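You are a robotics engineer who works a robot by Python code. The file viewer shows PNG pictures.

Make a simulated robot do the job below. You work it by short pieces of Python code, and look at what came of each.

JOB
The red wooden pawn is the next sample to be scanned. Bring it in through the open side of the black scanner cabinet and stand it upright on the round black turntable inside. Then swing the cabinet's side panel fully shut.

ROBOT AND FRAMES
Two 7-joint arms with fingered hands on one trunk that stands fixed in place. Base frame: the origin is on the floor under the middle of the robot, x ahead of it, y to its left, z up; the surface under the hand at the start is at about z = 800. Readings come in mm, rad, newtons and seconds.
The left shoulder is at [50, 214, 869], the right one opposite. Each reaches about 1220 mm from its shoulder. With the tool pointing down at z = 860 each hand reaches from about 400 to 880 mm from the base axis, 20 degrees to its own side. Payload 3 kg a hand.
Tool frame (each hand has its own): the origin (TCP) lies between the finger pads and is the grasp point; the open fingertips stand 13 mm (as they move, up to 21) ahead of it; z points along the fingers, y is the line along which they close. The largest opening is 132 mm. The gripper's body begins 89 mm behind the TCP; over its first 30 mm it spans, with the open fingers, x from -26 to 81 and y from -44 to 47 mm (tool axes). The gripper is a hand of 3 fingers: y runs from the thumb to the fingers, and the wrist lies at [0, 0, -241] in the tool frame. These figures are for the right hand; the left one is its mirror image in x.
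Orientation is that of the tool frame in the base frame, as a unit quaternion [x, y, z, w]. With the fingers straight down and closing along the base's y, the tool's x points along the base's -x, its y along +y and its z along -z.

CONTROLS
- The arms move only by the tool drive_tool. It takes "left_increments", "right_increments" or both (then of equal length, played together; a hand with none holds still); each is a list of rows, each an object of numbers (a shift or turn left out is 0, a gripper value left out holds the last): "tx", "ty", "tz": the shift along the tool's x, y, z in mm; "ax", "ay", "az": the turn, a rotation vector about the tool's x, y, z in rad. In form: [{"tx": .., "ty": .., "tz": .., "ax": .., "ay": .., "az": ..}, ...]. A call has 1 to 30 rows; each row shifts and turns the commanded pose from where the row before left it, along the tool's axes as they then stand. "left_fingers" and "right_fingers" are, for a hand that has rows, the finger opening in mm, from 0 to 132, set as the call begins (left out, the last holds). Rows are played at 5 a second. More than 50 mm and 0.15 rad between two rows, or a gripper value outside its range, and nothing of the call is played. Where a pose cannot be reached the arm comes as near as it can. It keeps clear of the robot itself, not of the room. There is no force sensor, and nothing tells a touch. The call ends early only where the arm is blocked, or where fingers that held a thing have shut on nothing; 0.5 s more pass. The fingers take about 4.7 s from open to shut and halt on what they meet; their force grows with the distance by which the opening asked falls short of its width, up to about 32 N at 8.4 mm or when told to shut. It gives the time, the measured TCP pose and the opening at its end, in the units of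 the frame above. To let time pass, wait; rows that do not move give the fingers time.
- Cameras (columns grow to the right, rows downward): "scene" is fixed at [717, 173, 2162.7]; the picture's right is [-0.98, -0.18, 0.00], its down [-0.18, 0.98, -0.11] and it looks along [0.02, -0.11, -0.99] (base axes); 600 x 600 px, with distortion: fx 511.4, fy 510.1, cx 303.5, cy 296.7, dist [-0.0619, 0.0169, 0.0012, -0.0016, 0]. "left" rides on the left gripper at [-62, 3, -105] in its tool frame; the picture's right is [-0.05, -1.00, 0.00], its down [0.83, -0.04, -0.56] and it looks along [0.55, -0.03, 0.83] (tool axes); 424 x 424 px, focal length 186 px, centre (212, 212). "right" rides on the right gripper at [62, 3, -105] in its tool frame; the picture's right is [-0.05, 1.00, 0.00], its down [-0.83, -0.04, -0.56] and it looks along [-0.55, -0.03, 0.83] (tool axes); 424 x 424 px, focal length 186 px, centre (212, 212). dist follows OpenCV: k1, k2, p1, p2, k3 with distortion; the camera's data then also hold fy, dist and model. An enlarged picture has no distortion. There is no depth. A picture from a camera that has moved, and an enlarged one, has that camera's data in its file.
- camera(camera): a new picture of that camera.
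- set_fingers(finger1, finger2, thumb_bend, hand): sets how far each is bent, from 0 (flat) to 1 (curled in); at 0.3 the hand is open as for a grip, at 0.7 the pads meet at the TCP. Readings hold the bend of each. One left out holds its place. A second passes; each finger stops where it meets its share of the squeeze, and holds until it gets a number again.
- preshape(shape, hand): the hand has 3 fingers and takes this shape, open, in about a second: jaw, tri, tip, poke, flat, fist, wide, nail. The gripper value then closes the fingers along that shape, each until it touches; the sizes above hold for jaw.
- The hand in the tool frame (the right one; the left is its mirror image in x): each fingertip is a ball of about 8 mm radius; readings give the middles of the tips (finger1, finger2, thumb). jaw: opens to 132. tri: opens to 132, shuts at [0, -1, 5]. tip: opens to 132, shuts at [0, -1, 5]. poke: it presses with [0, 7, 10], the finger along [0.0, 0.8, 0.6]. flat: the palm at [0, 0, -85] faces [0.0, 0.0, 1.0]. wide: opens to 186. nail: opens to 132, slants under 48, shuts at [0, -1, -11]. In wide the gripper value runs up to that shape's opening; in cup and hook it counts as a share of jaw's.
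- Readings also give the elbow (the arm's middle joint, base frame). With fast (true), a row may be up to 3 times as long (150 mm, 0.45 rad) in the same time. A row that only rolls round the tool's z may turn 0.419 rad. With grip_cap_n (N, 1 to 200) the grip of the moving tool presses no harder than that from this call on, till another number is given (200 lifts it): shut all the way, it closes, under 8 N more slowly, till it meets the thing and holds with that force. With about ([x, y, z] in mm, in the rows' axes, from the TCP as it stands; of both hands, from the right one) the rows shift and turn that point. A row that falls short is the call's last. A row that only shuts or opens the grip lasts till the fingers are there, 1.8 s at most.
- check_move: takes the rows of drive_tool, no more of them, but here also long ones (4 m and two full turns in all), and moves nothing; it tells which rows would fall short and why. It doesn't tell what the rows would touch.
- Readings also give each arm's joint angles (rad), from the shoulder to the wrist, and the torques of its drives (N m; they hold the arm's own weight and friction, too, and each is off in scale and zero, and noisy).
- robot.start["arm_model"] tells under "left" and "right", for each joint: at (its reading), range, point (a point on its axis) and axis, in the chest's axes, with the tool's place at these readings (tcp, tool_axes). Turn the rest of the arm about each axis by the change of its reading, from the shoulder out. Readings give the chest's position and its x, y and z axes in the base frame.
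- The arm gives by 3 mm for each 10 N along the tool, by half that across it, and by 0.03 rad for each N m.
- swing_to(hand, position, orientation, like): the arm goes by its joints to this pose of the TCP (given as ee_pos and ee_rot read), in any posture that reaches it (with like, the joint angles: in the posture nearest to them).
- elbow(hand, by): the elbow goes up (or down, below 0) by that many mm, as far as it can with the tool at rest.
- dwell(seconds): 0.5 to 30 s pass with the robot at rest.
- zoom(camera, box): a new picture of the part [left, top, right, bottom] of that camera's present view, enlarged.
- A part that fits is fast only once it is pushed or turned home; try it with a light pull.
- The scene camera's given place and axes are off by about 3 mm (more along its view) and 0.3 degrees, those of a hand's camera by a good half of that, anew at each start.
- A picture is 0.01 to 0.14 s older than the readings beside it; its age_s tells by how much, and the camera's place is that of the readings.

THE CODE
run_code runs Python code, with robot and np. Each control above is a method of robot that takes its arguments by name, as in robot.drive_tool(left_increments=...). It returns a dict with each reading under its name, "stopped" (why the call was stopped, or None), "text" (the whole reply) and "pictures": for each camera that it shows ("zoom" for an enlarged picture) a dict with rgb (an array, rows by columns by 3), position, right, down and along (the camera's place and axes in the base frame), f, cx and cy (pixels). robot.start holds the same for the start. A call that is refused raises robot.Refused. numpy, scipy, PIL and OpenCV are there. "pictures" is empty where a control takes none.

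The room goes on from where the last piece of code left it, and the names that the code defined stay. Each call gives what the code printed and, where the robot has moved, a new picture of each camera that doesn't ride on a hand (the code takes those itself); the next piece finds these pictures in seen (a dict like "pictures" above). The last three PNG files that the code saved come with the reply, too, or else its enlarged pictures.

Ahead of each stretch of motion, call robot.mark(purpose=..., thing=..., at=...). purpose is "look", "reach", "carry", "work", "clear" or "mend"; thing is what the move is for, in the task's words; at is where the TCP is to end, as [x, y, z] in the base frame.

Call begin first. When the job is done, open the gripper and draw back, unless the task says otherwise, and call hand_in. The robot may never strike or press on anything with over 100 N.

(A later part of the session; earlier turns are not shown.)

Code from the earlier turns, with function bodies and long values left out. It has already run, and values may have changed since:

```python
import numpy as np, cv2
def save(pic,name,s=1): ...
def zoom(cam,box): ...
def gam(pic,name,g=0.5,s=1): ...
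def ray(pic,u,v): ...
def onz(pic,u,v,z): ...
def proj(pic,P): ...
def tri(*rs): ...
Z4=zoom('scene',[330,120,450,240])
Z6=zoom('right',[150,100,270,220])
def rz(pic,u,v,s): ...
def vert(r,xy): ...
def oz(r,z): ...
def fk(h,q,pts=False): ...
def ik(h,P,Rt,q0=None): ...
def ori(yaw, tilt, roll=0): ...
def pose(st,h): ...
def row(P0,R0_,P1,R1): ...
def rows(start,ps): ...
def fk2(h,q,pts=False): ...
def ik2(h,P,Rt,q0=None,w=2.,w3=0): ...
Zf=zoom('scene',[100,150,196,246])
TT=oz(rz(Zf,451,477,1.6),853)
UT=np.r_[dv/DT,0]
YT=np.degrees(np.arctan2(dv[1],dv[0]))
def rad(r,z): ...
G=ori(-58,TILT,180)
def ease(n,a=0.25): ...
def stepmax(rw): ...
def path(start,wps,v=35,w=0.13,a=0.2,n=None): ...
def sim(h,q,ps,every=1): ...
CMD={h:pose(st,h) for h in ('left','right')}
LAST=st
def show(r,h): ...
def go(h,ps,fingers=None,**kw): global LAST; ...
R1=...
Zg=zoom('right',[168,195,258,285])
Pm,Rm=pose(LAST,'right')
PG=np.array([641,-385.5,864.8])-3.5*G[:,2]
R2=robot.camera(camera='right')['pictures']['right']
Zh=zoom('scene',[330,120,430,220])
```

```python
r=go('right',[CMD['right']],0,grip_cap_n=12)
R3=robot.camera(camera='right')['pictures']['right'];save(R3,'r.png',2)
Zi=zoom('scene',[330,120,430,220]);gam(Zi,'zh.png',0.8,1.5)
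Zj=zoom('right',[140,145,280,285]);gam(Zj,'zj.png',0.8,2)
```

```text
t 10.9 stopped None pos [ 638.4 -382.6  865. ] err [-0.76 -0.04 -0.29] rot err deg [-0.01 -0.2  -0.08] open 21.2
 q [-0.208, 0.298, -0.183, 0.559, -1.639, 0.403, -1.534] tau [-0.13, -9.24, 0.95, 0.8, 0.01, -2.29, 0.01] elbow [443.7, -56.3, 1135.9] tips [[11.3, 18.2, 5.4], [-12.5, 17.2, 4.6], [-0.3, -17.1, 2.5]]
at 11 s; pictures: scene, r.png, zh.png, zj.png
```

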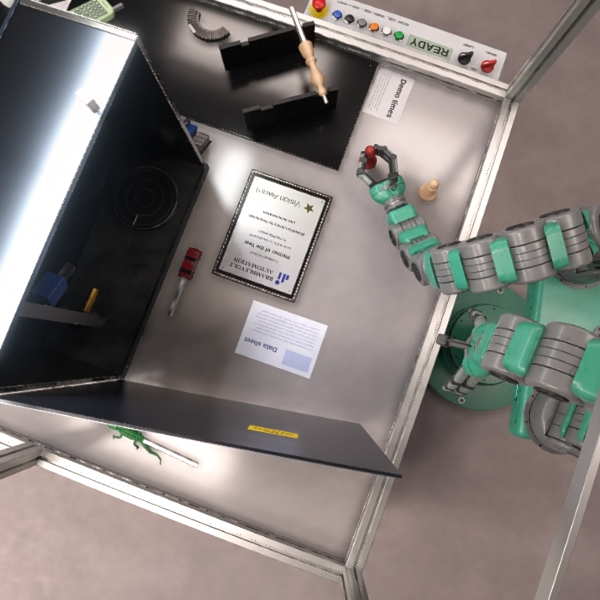

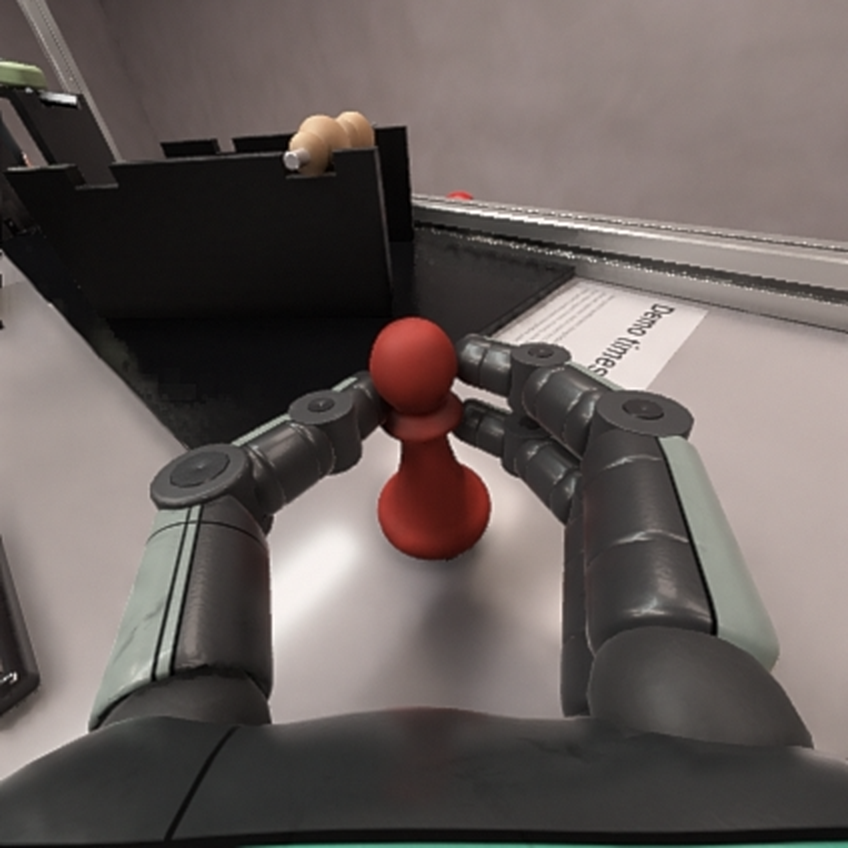

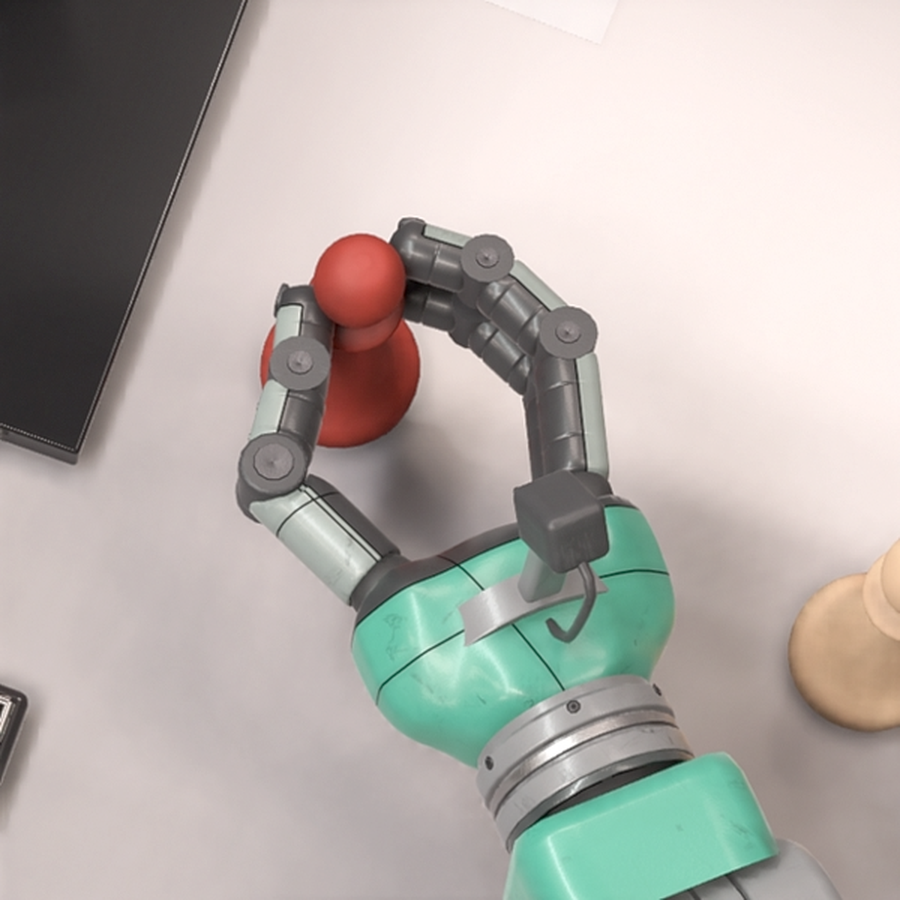

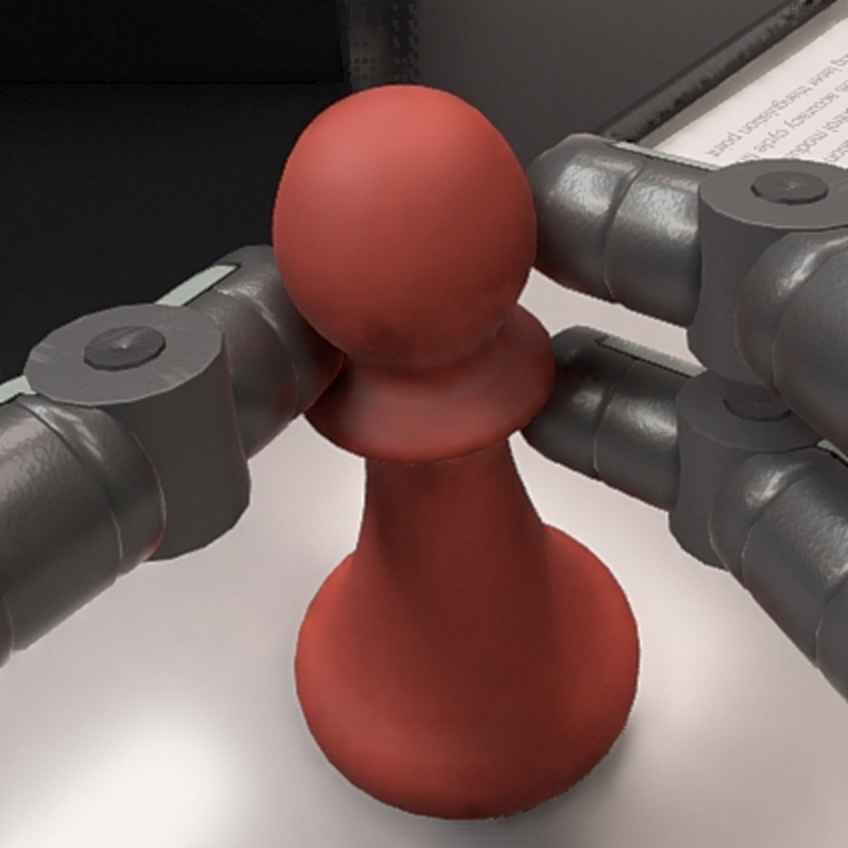

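```python
def carry(yaw_end):
    return path(CMD['right'],[(PG+[8,6,45],G),([800,-290,960],ori(-36,10,180)),(rad(1000,945),ori(yaw_end,10,180))],v=32,w=.08,a=.25)
ps=carry(-10)
q=sim('right',np.array(LAST['right_joint angles']),ps,2)
for rr in (1086,1090,1092,1094):
    ps2=path(ps[-1],[(rad(rr-10,932),ori(YT-3,8,180)),(rad(rr,917),ori(YT,8,180))],v=15,w=.05)
    print(rr,len(ps),len(ps2),robot.check_move(right_increments=rows(CMD['right'],ps[1::2]+[ps[-1]]+ps2))['text'].split('\n')[0])
sim('right',q,ps2)
```

```text
0 [ 639. -382.  870.] [-0.24  0.29 -0.1   0.56 -1.73  0.43 -1.57] 0.0 elb [ 449.  -75. 1150.] wr [ 513. -180.  904.] 1244.0
2 [ 643. -380.  895.] [-0.27  0.27 -0.03  0.56 -1.8   0.46 -1.64] 0.0 elb [ 444.  -94. 1178.] wr [ 516. -177.  929.] 1265.0
4 [ 657. -370.  922.] [-0.27  0.24 -0.02  0.57 -1.86  0.45 -1.7 ] 0.0 elb [ 433. -100. 1204.] wr [ 520. -174.  956.] 1284.0
6 [ 704. -343.  944.] [-0.25  0.23 -0.03  0.56 -1.97  0.43 -1.77] 0.0 elb [ 428. -104. 1224.] wr [ 544. -166.  982.] 1295.0
8 [ 766. -308.  958.] [-0.23  0.24 -0.03  0.52 -2.08  0.39 -1.85] 0.0 elb [ 439. -108. 1230.] wr [ 585. -154.  998.] 1292.0
10 [ 821. -279.  960.] [-0.21  0.25 -0.03  0.49 -2.19  0.36 -1.9 ] 0.0 elb [ 457. -115. 1224.] wr [ 624. -147. 1002.] 1282.0
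12 [ 875. -251.  960.] [-0.19  0.28 -0.02  0.45 -2.28  0.33 -1.95] 0.0 elb [ 478. -120. 1212.] wr [ 665. -139. 1001.] 1266.0
14 [ 929. -224.  958.] [-0.18  0.31 -0.02  0.4  -2.36  0.29 -1.99] 0.0 elb [ 502. -126. 1195.] wr [ 709. -134. 1000.] 1244.0
16 [ 984. -197.  954.] [-0.16  0.34 -0.01  0.34 -2.43  0.25 -2.04] 0.0 elb [ 528. -132. 1170.] wr [ 756. -129.  996.] 1215.0
18 [1024. -178.  949.] [-0.15  0.38 -0.01  0.28 -2.46  0.21 -2.07] 0.0 elb [ 549. -136. 1146.] wr [ 792. -127.  991.] 1187.0
20 [1045. -169.  946.] [-0.15  0.4  -0.    0.25 -2.48  0.18 -2.1 ] 0.0 elb [ 560. -138. 1131.] wr [ 811. -126.  988.] 1169.0
21 [1049. -167.  945.] [-0.15  0.4  -0.    0.25 -2.48  0.18 -2.11] 0.0 elb [ 562. -139. 1128.] wr [ 815. -125.  987.] 1165.0
1086 22 8 every row is in reach
1090 22 9 every row is in reach
1092 22 9 every row is in reach
1094 22 9 right hand would fall short: row 21 (row 21: the arm can't take that pose from this posture; short by 7.0 mm and 0.017 rad; no clear posture reaches the last pose from here)
0 [1054. -166.  945.] [-0.14  0.41 -0.    0.24 -2.48  0.17 -2.11] 0.0 elb [ 565. -140. 1124.] wr [ 820. -127.  986.] 1161.0
1 [1069. -166.  945.] [-0.13  0.42  0.    0.21 -2.49  0.15 -2.12] 0.0 elb [ 572. -146. 1112.] wr [ 834. -132.  985.] 1147.0
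2 [1085. -165.  943.] [-0.12  0.44  0.    0.18 -2.51  0.13 -2.13] 0.0 elb [ 581. -152. 1097.] wr [ 849. -138.  982.] 1129.0
3 [1100. -164.  941.] [-0.11  0.46  0.    0.15 -2.52  0.11 -2.14] 0.0 elb [ 589. -158. 1080.] wr [ 862. -144.  979.] 1110.0
4 [1113. -164.  939.] [-0.1   0.48  0.01  0.12 -2.52  0.08 -2.16] 0.0 elb [ 596. -164. 1062.] wr [ 875. -150.  975.] 1089.0
5 [1124. -163.  935.] [-0.1   0.51  0.02  0.08 -2.52  0.06 -2.18] 0.0 elb [ 602. -169. 1042.] wr [ 886. -156.  970.] 1069.0
6 [1134. -163.  931.] [-0.16  0.54  0.06  0.03 -2.46  0.02 -2.24] 0.1 elb [ 606. -170. 1013.] wr [ 895. -163.  965.] 1053.0
7 [1141. -162.  921.] [-0.14  0.58  0.06 -0.03 -2.86 -0.03 -1.83] 1.5 elb [ 609. -178.  978.] wr [ 901. -172.  954.] 1046.0
8 [1143. -162.  917.] [-0.1   0.59  0.04 -0.04 -2.86 -0.03 -1.84] 2.8 elb [ 609. -184.  972.] wr [ 901. -174.  950.] 1045.0
at 11 s; pictures: scene
```

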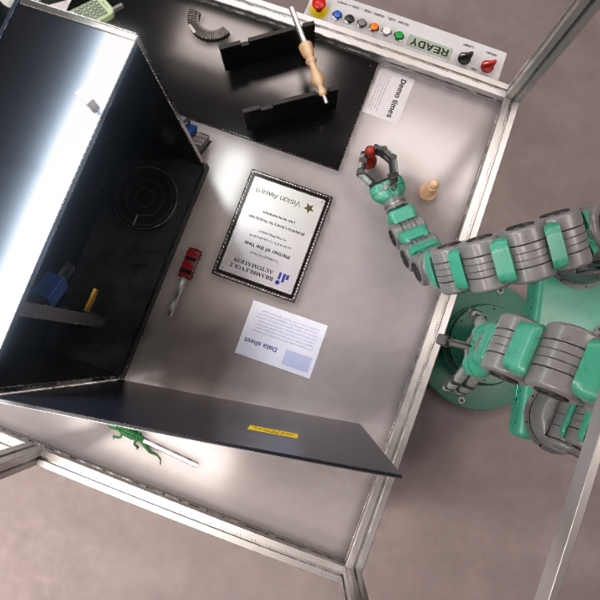

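```python
ps=path(CMD['right'],[(PG+[8,6,45],G),([800,-285,960],ori(-36,10,180)),([1000,-180,952],ori(-14,10,180)),(rad(1030,944),ori(-7,9,180))],v=30,w=.08,a=.25)
c=robot.check_move(right_increments=rows(CMD['right'],ps))['text'];print(len(ps),c)
if c.startswith('every'):
    robot.mark(purpose='carry',thing='red wooden pawn',at=[float(x) for x in rad(1088,918)])
    r=go('right',ps)
    R4=robot.camera(camera='right')['pictures']['right'];gam(R4,'r.png',.6,2)
    Zk=zoom('scene',[100,130,240,270]);gam(Zk,'zh.png',0.55,1.5)
    Zl=zoom('right',[140,145,280,285]);gam(Zl,'zj.png',0.7,2)
```

```text
24 every row is in reach
right fingertips at the last pose, as now bent (base frame): [[1083.0, -183.0, 956.0], [1078.0, -182.0, 932.0], [1083.0, -148.0, 944.0]]
t 16.2 stopped None pos [1079.4 -165.   945.8] err [0.51 0.2  1.8 ] rot err deg [ 0.01  0.02 -0.08] open 19.4
 q [0.192, 0.447, -0.23, 0.166, -2.154, 0.145, -2.342] tau [-0.09, -18.53, 1.8, -5.87, -0.63, 1.02, 0.05] elbow [575.7, -169.5, 1092.1] tips [[11.3, 18.2, 5.4], [-11.7, 16.8, 4.5], [-0.4, -18.2, 4.0]]
at 16 s; pictures: scene, r.png, zh.png, zj.png
```

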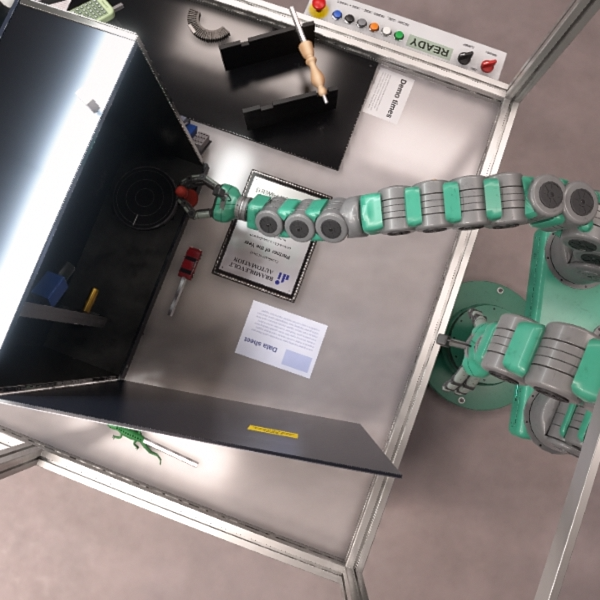

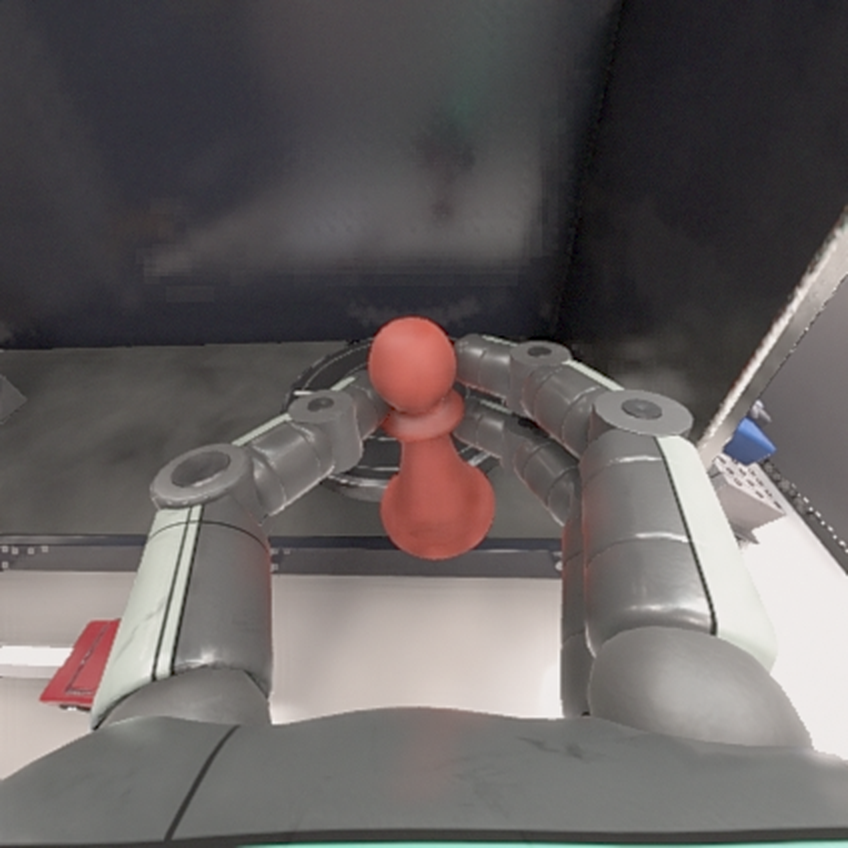

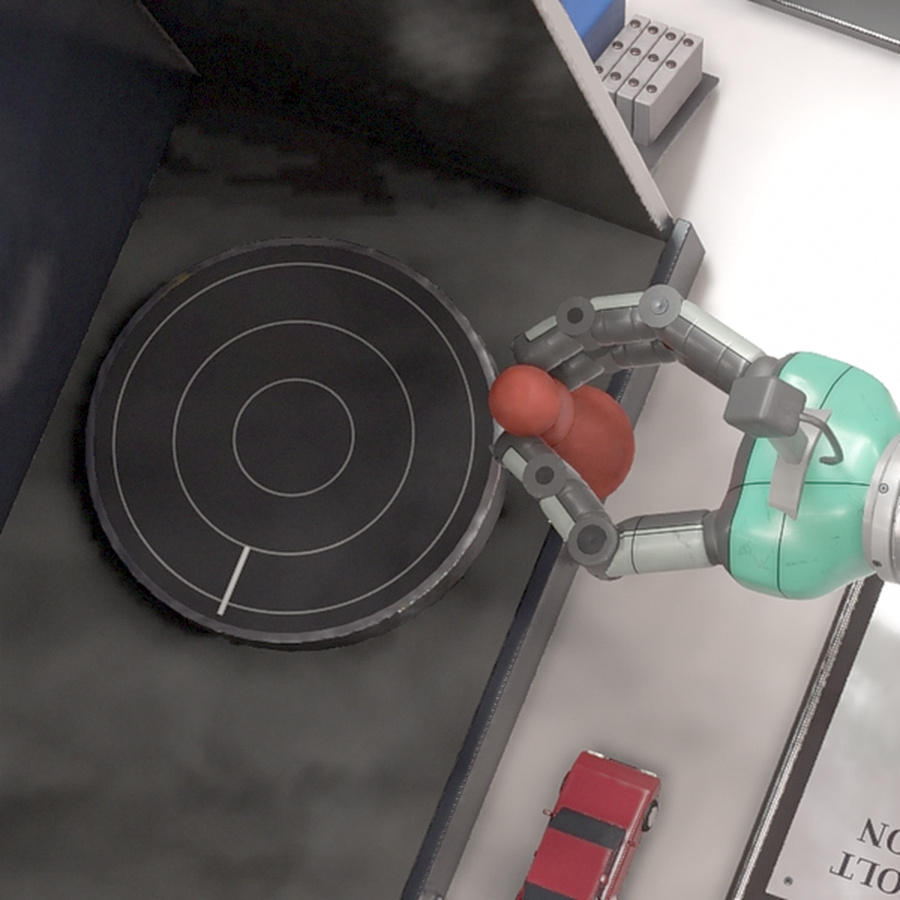

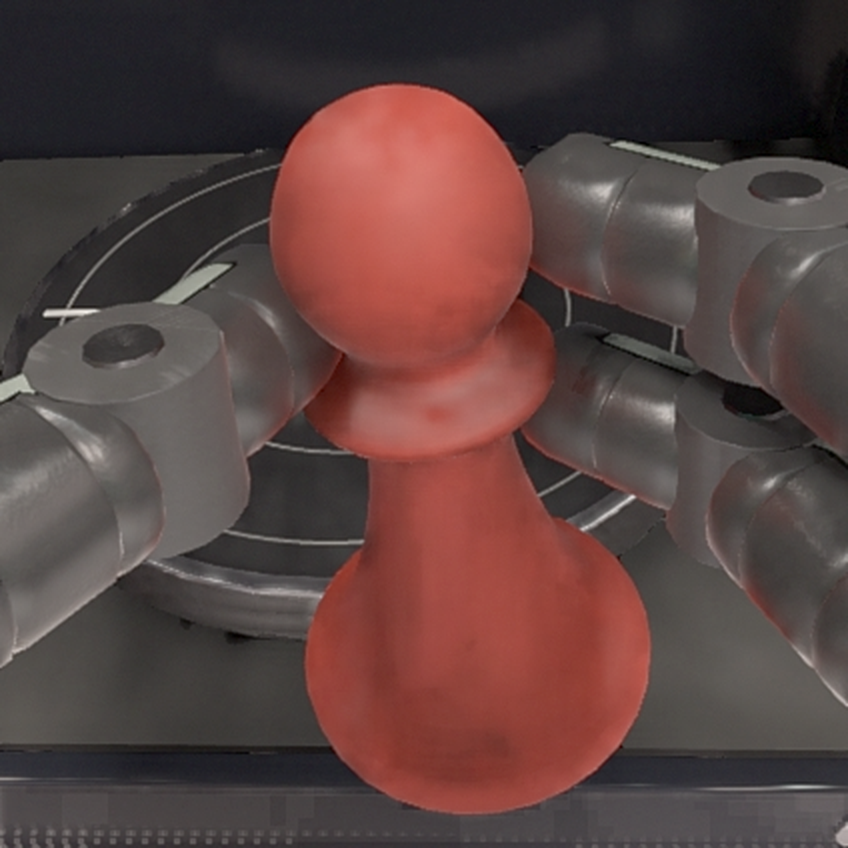

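```python
print('mark',tri(rz(Zl,44,313,2),rz(Zk,221,613,1.5)))
H=tri(rz(Zl,401,227,2),rz(Zk,526,400,1.5));B=tri(rz(Zl,478,658,2),rz(Zk,576,443,1.5));print(H,B)
Pm,Rm=pose(LAST,'right');print(Rm.T@(H[0]-Pm),Rm.T@(B[0]-Pm))
for yw in (0,-2):
 for rr in (1086,1088,1090,1092,1094,1096):
    F=ori(YT+yw,7.5,184.6)
    ps2=path(CMD['right'],[(rad(rr-12,934),ori(YT-3+yw,8,184)),(rad(rr,924),F)],v=10,w=.04)
    print(yw,rr,len(ps2),robot.check_move(right_increments=rows(CMD['right'],ps2+[(rad(rr,917),F)]))['text'].split('\n')[0])
```

```text
mark (array([1219.16,  -79.75,  854.62]), [np.float64(0.2702853290691884), np.float64(0.2702853290692495)])
(array([1081.41, -162.53,  959.  ]), [np.float64(0.05235429960087934), np.float64(0.05235429960093187)]) (array([1079.6 , -168.57,  885.53]), [np.float64(0.4608306831895942), np.float64(0.4608306831897645)])
[13.3 -2.7 -0.4] [-59.42   3.53  10.09]
0 1086 8 every row is in reach
0 1088 8 every row is in reach
0 1090 9 every row is in reach
0 1092 9 every row is in reach
0 1094 9 every row is in reach
0 1096 9 right hand would fall short: row 8 (row 8: the arm can't take that pose from this posture; short by 7.0 mm and 0.017 rad; no clear posture reaches the last pose from here)
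-2 1086 8 every row is in reach
-2 1088 8 every row is in reach
-2 1090 9 every row is in reach
-2 1092 9 every row is in reach
-2 1094 9 right hand would fall short: row 8 (row 8: the arm can't take that pose from this posture; short by 5.0 mm and 0.017 rad; no clear posture reaches the last pose from here)
-2 1096 9 right hand would fall short: row 8 (row 8: joint 7 at its end (1 is at the shoulder); short by 6.0 mm and 0.017 rad; no clear posture reaches the last pose from here)
at 16 s; pictures: scene
```

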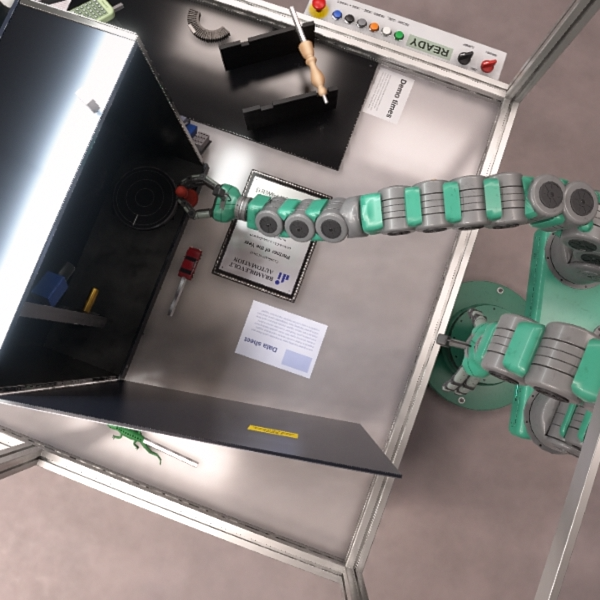

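```python
F=ori(YT-0.5,8,184.6);rr=1087
ps2=path(CMD['right'],[(rad(rr-14,937),ori(YT-3.5,8,184)),(rad(rr,926),F),(rad(rr,917),F)],v=9,w=.035,a=.3)
c=robot.check_move(right_increments=rows(CMD['right'],ps2))['text'];print(len(ps2),c)
if c.startswith('every'):
    robot.mark(purpose='carry',thing='red wooden pawn',at=[float(x) for x in rad(rr,917)])
    r=go('right',ps2)
    R5=robot.camera(camera='right')['pictures']['right'];gam(R5,'r.png',.6,2)
    Zk=zoom('scene',[100,130,240,270]);gam(Zk,'zh.png',0.55,1.5)
    Zl=zoom('right',[140,145,280,285]);gam(Zl,'zj.png',0.7,2)
```

```text
12 every row is in reach
right fingertips at the last pose, as now bent (base frame): [[1142.0, -181.0, 927.0], [1139.0, -178.0, 904.0], [1139.0, -144.0, 919.0]]
t 18.9 stopped None pos [1134.1 -162.6  918.3] err [-1.72 -0.17  1.3 ] rot err deg [ 0.04 -0.3   0.06] open 20.1
 q [0.051, 0.559, -0.07, 0.016, -2.196, 0.019, -2.443] tau [0.76, -15.13, 0.15, -1.01, -0.13, -0.47, 0.02] elbow [608.3, -196.2, 995.1] tips [[11.3, 18.2, 5.4], [-11.7, 16.8, 4.5], [0.9, -16.9, 4.0]]
at 19 s; pictures: scene, r.png, zh.png, zj.png
```

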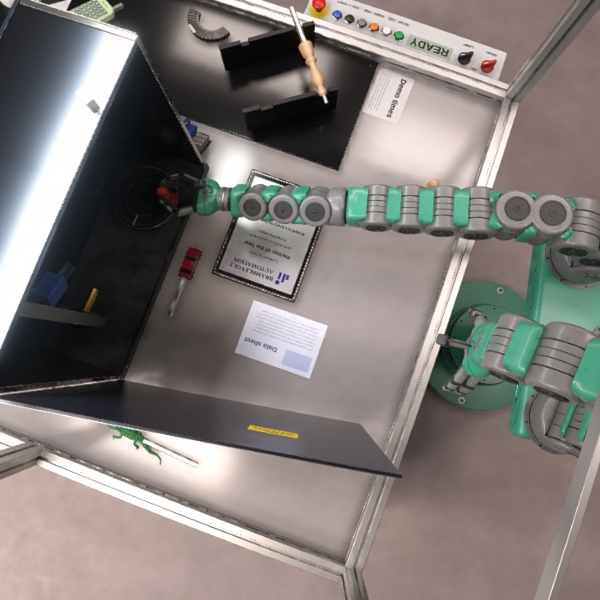

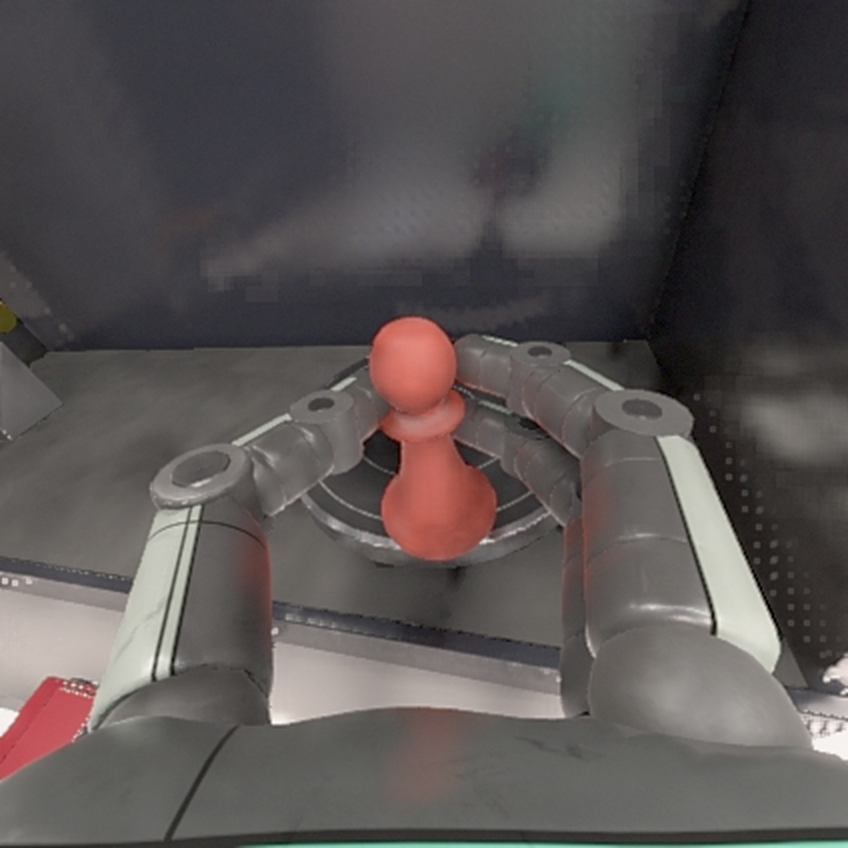

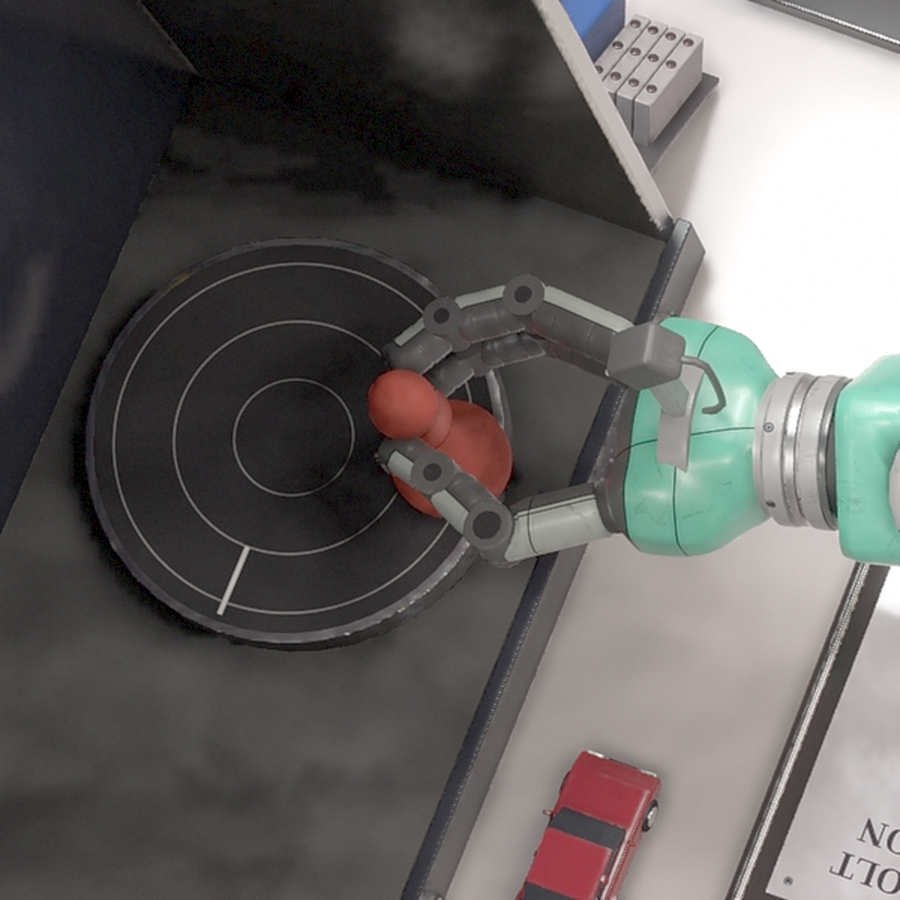

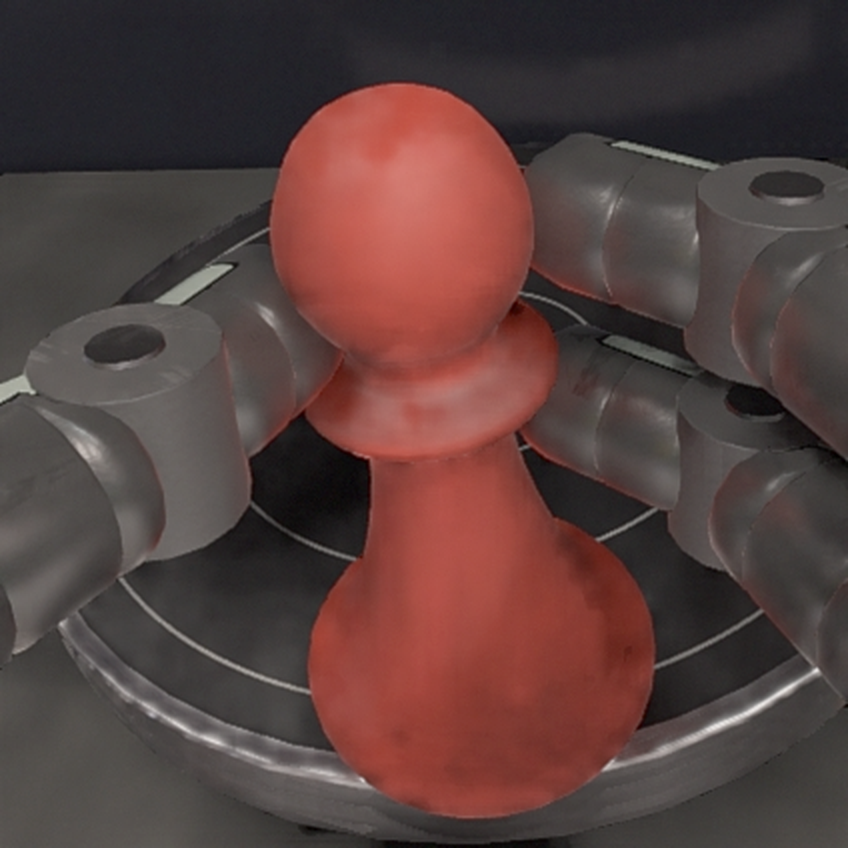

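```python
H=tri(rz(Zl,402,226,2),rz(Zk,404,403,1.5));B=tri(rz(Zl,482,661,2),rz(Zk,453,458,1.5));print(H,B,np.linalg.norm((B[0]-TT)[:2]))
# ring check in the hand camera for turntable height
for z in (852,854,856):
    print(z,[np.linalg.norm((oz(rz(Zl,u,v,2),z)-oz(rz(Zf,451,477,1.6),z))[:2]).round(1) for u,v in [(122,580),(200,650),(305,692),(660,667),(750,627),(255,509),(358,557),(602,540),(660,513)]])
N=ori(YT-1,8,178)
tip=np.array([-12,15,5.])
lat=np.array([-UT[1],UT[0],0])
pp=path(CMD['right'],[(rad(1050,912),ori(YT-5,8,182)),(rad(1040,885)+13*lat,ori(YT-5,8,178)),(rad(1046,876.5)+15*lat,ori(YT-4,8,178)),(rad(1084,876.5)+15*lat,N)],v=10,w=.04)
print(len(pp),robot.check_move(right_increments=rows(CMD['right'],pp))['text'])
```

```text
(array([1136.45, -159.79,  931.88]), [np.float64(0.5370027699554525), np.float64(0.5370027699554847)]) (array([1136.17, -160.2 ,  858.22]), [np.float64(0.7747206823030166), np.float64(0.7747206823028641)]) 69.93971127424942
852 [np.float64(76.7), np.float64(76.0), np.float64(75.2), np.float64(74.1), np.float64(74.9), np.float64(51.2), np.float64(48.9), np.float64(48.5), np.float64(49.2)]
854 [np.float64(76.0), np.float64(75.8), np.float64(75.4), np.float64(74.9), np.float64(75.6), np.float64(50.9), np.float64(49.4), np.float64(49.6), np.float64(50.3)]
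856 [np.float64(75.4), np.float64(75.7), np.float64(75.7), np.float64(75.6), np.float64(76.3), np.float64(50.7), np.float64(50.0), np.float64(50.6), np.float64(51.3)]
15 every row is in reach
right fingertips at the last pose, as now bent (base frame): [[1139.0, -165.0, 889.0], [1135.0, -165.0, 865.0], [1135.0, -130.0, 876.0]]
at 19 s; pictures: scene
```

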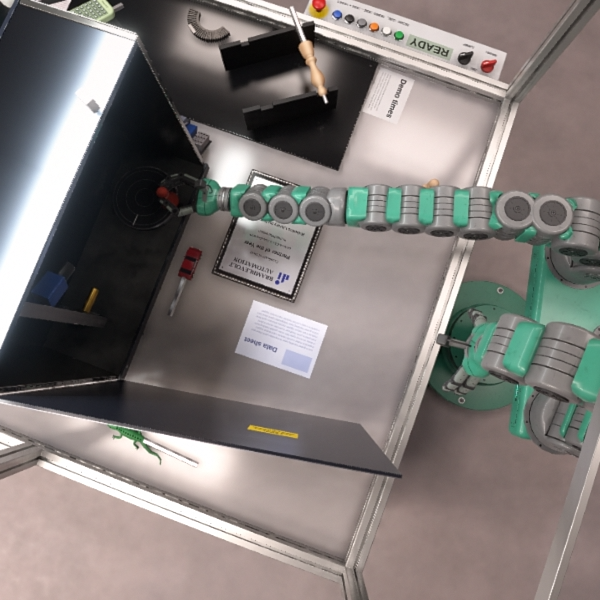

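```python
robot.mark(purpose='clear',thing='red wooden pawn',at=[float(x) for x in CMD['right'][0]])
r=go('right',[CMD['right']],44)
NP=rad(1044,877)+30*lat
pp=path(CMD['right'],[(rad(1058,914)+2*lat,ori(YT-4,8,183)),(rad(1045,893)+20*lat,ori(YT-4,8,179)),(NP,ori(YT-4,8,178))],v=12,w=.04,a=.3)
c=robot.check_move(right_increments=rows(CMD['right'],pp))['text'];print(len(pp),c)
Zm=zoom('right',[140,145,280,285]);gam(Zm,'zj.png',0.7,2)
if c.startswith('every') and r['right_opening']>40:
    robot.mark(purpose='reach',thing='foot of the red wooden pawn',at=[float(x) for x in NP])
    r=go('right',pp)
R5=robot.camera(camera='right')['pictures']['right'];gam(R5,'r.png',.6,2)
Zk=zoom('scene',[100,130,240,270]);gam(Zk,'zh.png',0.55,1.5)
```

```text
t 20.2 stopped None pos [1134.1 -162.6  917.9] err [-1.72 -0.17  0.9 ] rot err deg [-0.04 -0.31  0.15] open 43.5
 q [0.051, 0.559, -0.07, 0.016, -2.196, 0.019, -2.443] tau [1.01, -19.61, -0.4, -5.35, -0.16, 0.82, 0.01] elbow [607.6, -194.0, 998.0] tips [[12.8, 30.7, 4.2], [-11.8, 28.3, 4.8], [0.1, -31.7, 3.8]]
10 every row is in reach
right fingertips at the last pose, as now bent (base frame): [[1097.0, -164.0, 890.0], [1094.0, -164.0, 866.0], [1095.0, -103.0, 876.0]]
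t 22.6 stopped None pos [1091.5 -133.4  877.2] err [0.08 1.15 0.2 ] rot err deg [-0.03 -0.23  0.11] open 43.8
 q [0.311, 0.529, -0.298, 0.096, -2.258, 0.133, -2.416] tau [0.78, -17.27, -0.12, -5.24, -0.46, 0.93, 0.03] elbow [583.8, -183.4, 1006.9] tips [[12.8, 30.7, 4.2], [-11.5, 29.8, 5.1], [0.1, -31.7, 3.8]]
at 23 s; pictures: scene, zj.png, r.png, zh.png
```

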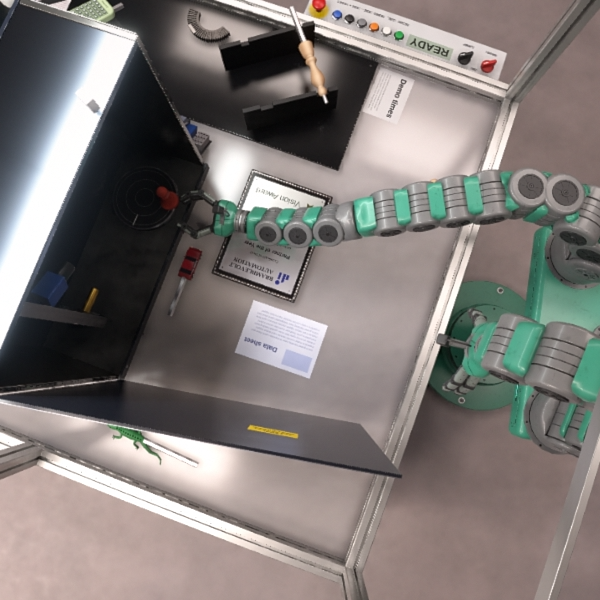

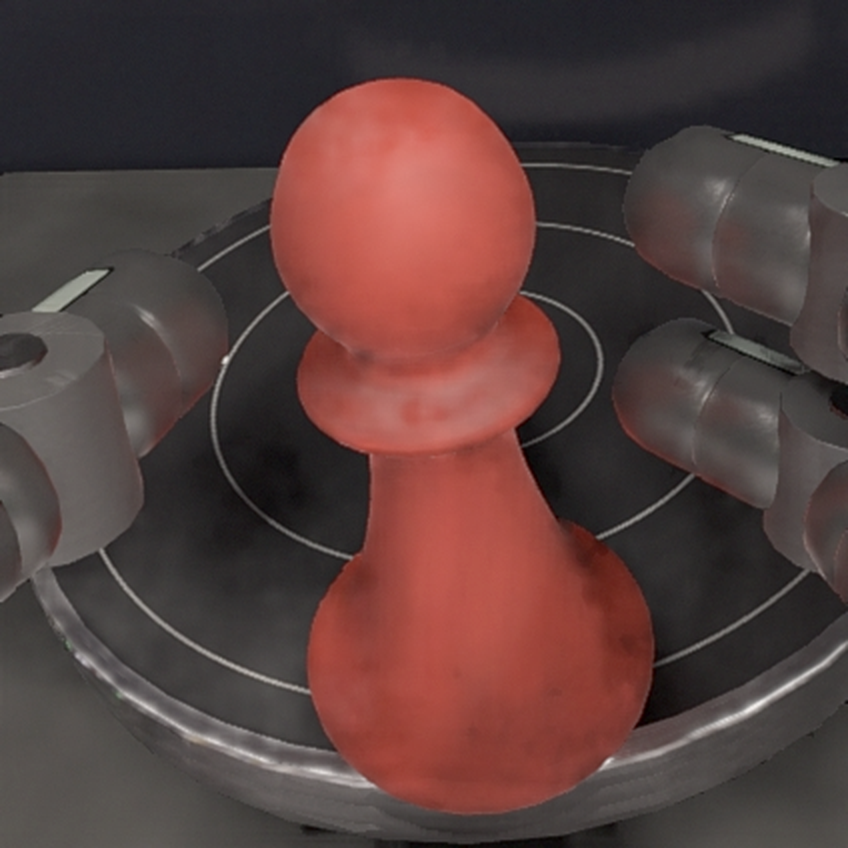

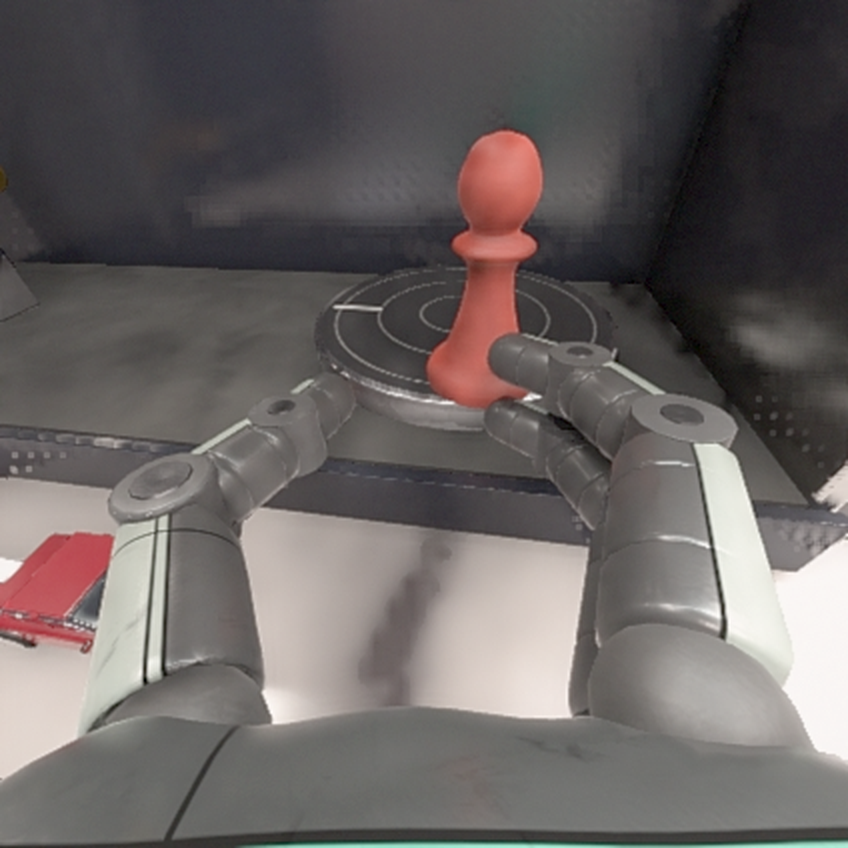

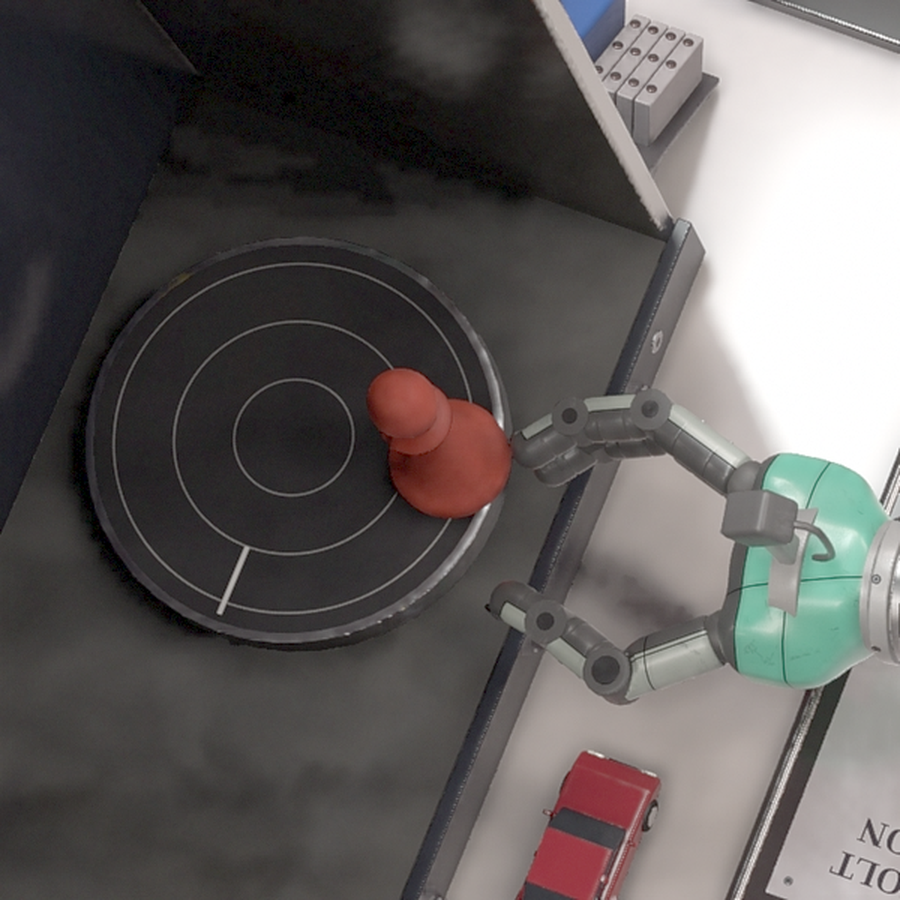

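```python
ball=tri(rz(R5,505,419,2),rz(Zk,554,467,1.5));print(ball)
Bp=oz(rz(Zk,450,458,1.5),858);print(Bp,(ball[0]-Bp)@lat,(ball[0]-Bp)@UT)
print('mark',tri(rz(R5,334,306,2),rz(Zk,221,613,1.5)))
for rr in (1084,1086,1088,1090):
    pp=path(CMD['right'],[(rad(rr,876.5)+31.5*lat,ori(YT+0.5,8,178))],v=5,w=.03,a=.2)
    print(rr,len(pp),robot.check_move(right_increments=rows(CMD['right'],pp))['text'])
```

```text
(array([1091.6 , -160.96,  868.33]), [np.float64(0.9878722768575587), np.float64(0.9878722768576523)])
[1138.04 -160.64  858.  ] 1.9298094143403877 -46.401599940393126
mark (array([1218.29,  -78.76,  855.77]), [np.float64(0.565204197076612), np.float64(0.565204197076622)])
1084 11 every row is in reach
right fingertips at the last pose, as now bent (base frame): [[1139.0, -160.0, 889.0], [1136.0, -161.0, 866.0], [1133.0, -100.0, 876.0]]
1086 11 every row is in reach
right fingertips at the last pose, as now bent (base frame): [[1141.0, -160.0, 889.0], [1138.0, -161.0, 865.0], [1135.0, -100.0, 875.0]]
1088 12 every row is in reach
right fingertips at the last pose, as now bent (base frame): [[1143.0, -160.0, 890.0], [1140.0, -161.0, 866.0], [1137.0, -99.0, 876.0]]
1090 12 right hand would fall short: row 12 (row 12: the arm can't take that pose from this posture; short by 3.0 mm and 0.0 rad; no clear posture reaches the last pose from here)
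right fingertips at the last pose, as now bent (base frame): [[1145.0, -160.0, 889.0], [1142.0, -161.0, 866.0], [1139.0, -99.0, 875.0]]
at 23 s; pictures: scene
```

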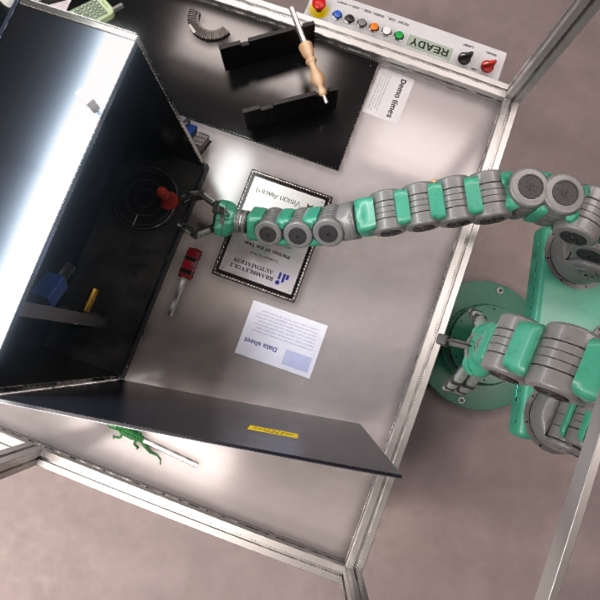

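```python
E=rad(1085.5,875.8)+29.5*lat
pp=path(CMD['right'],[(rad(1058,875.8)+29.5*lat,ori(YT-3,8,178)),(E,ori(YT+0.5,8,178))],v=4.5,w=.03,a=.2)
c=robot.check_move(right_increments=rows(CMD['right'],pp))['text'];print(len(pp),c)
if c.startswith('every'):
    robot.mark(purpose='work',thing='red wooden pawn, slid fully onto the turntable',at=[float(x) for x in E])
    r=go('right',pp)
R5=robot.camera(camera='right')['pictures']['right'];gam(R5,'r.png',.6,2)
Zk=zoom('scene',[100,130,240,270]);gam(Zk,'zh.png',0.55,1.5)
```

```text
12 every row is in reach
right fingertips at the last pose, as now bent (base frame): [[1141.0, -162.0, 889.0], [1138.0, -163.0, 865.0], [1135.0, -102.0, 875.0]]
t 25.4 stopped None pos [1131.2 -131.2  875.7] err [-1.69  1.84 -0.1 ] rot err deg [ 0.03  0.01 -0.09] open 43.9
 q [-0.009, 0.588, -0.052, -0.002, -2.253, 0.024, -2.505] tau [-0.39, -18.39, 0.84, -6.14, -0.17, 0.57, 0.02] elbow [606.2, -172.6, 960.0] tips [[12.8, 30.7, 4.2], [-11.5, 29.8, 5.1], [0.1, -31.7, 3.8]]
at 25 s; pictures: scene, r.png, zh.png
```

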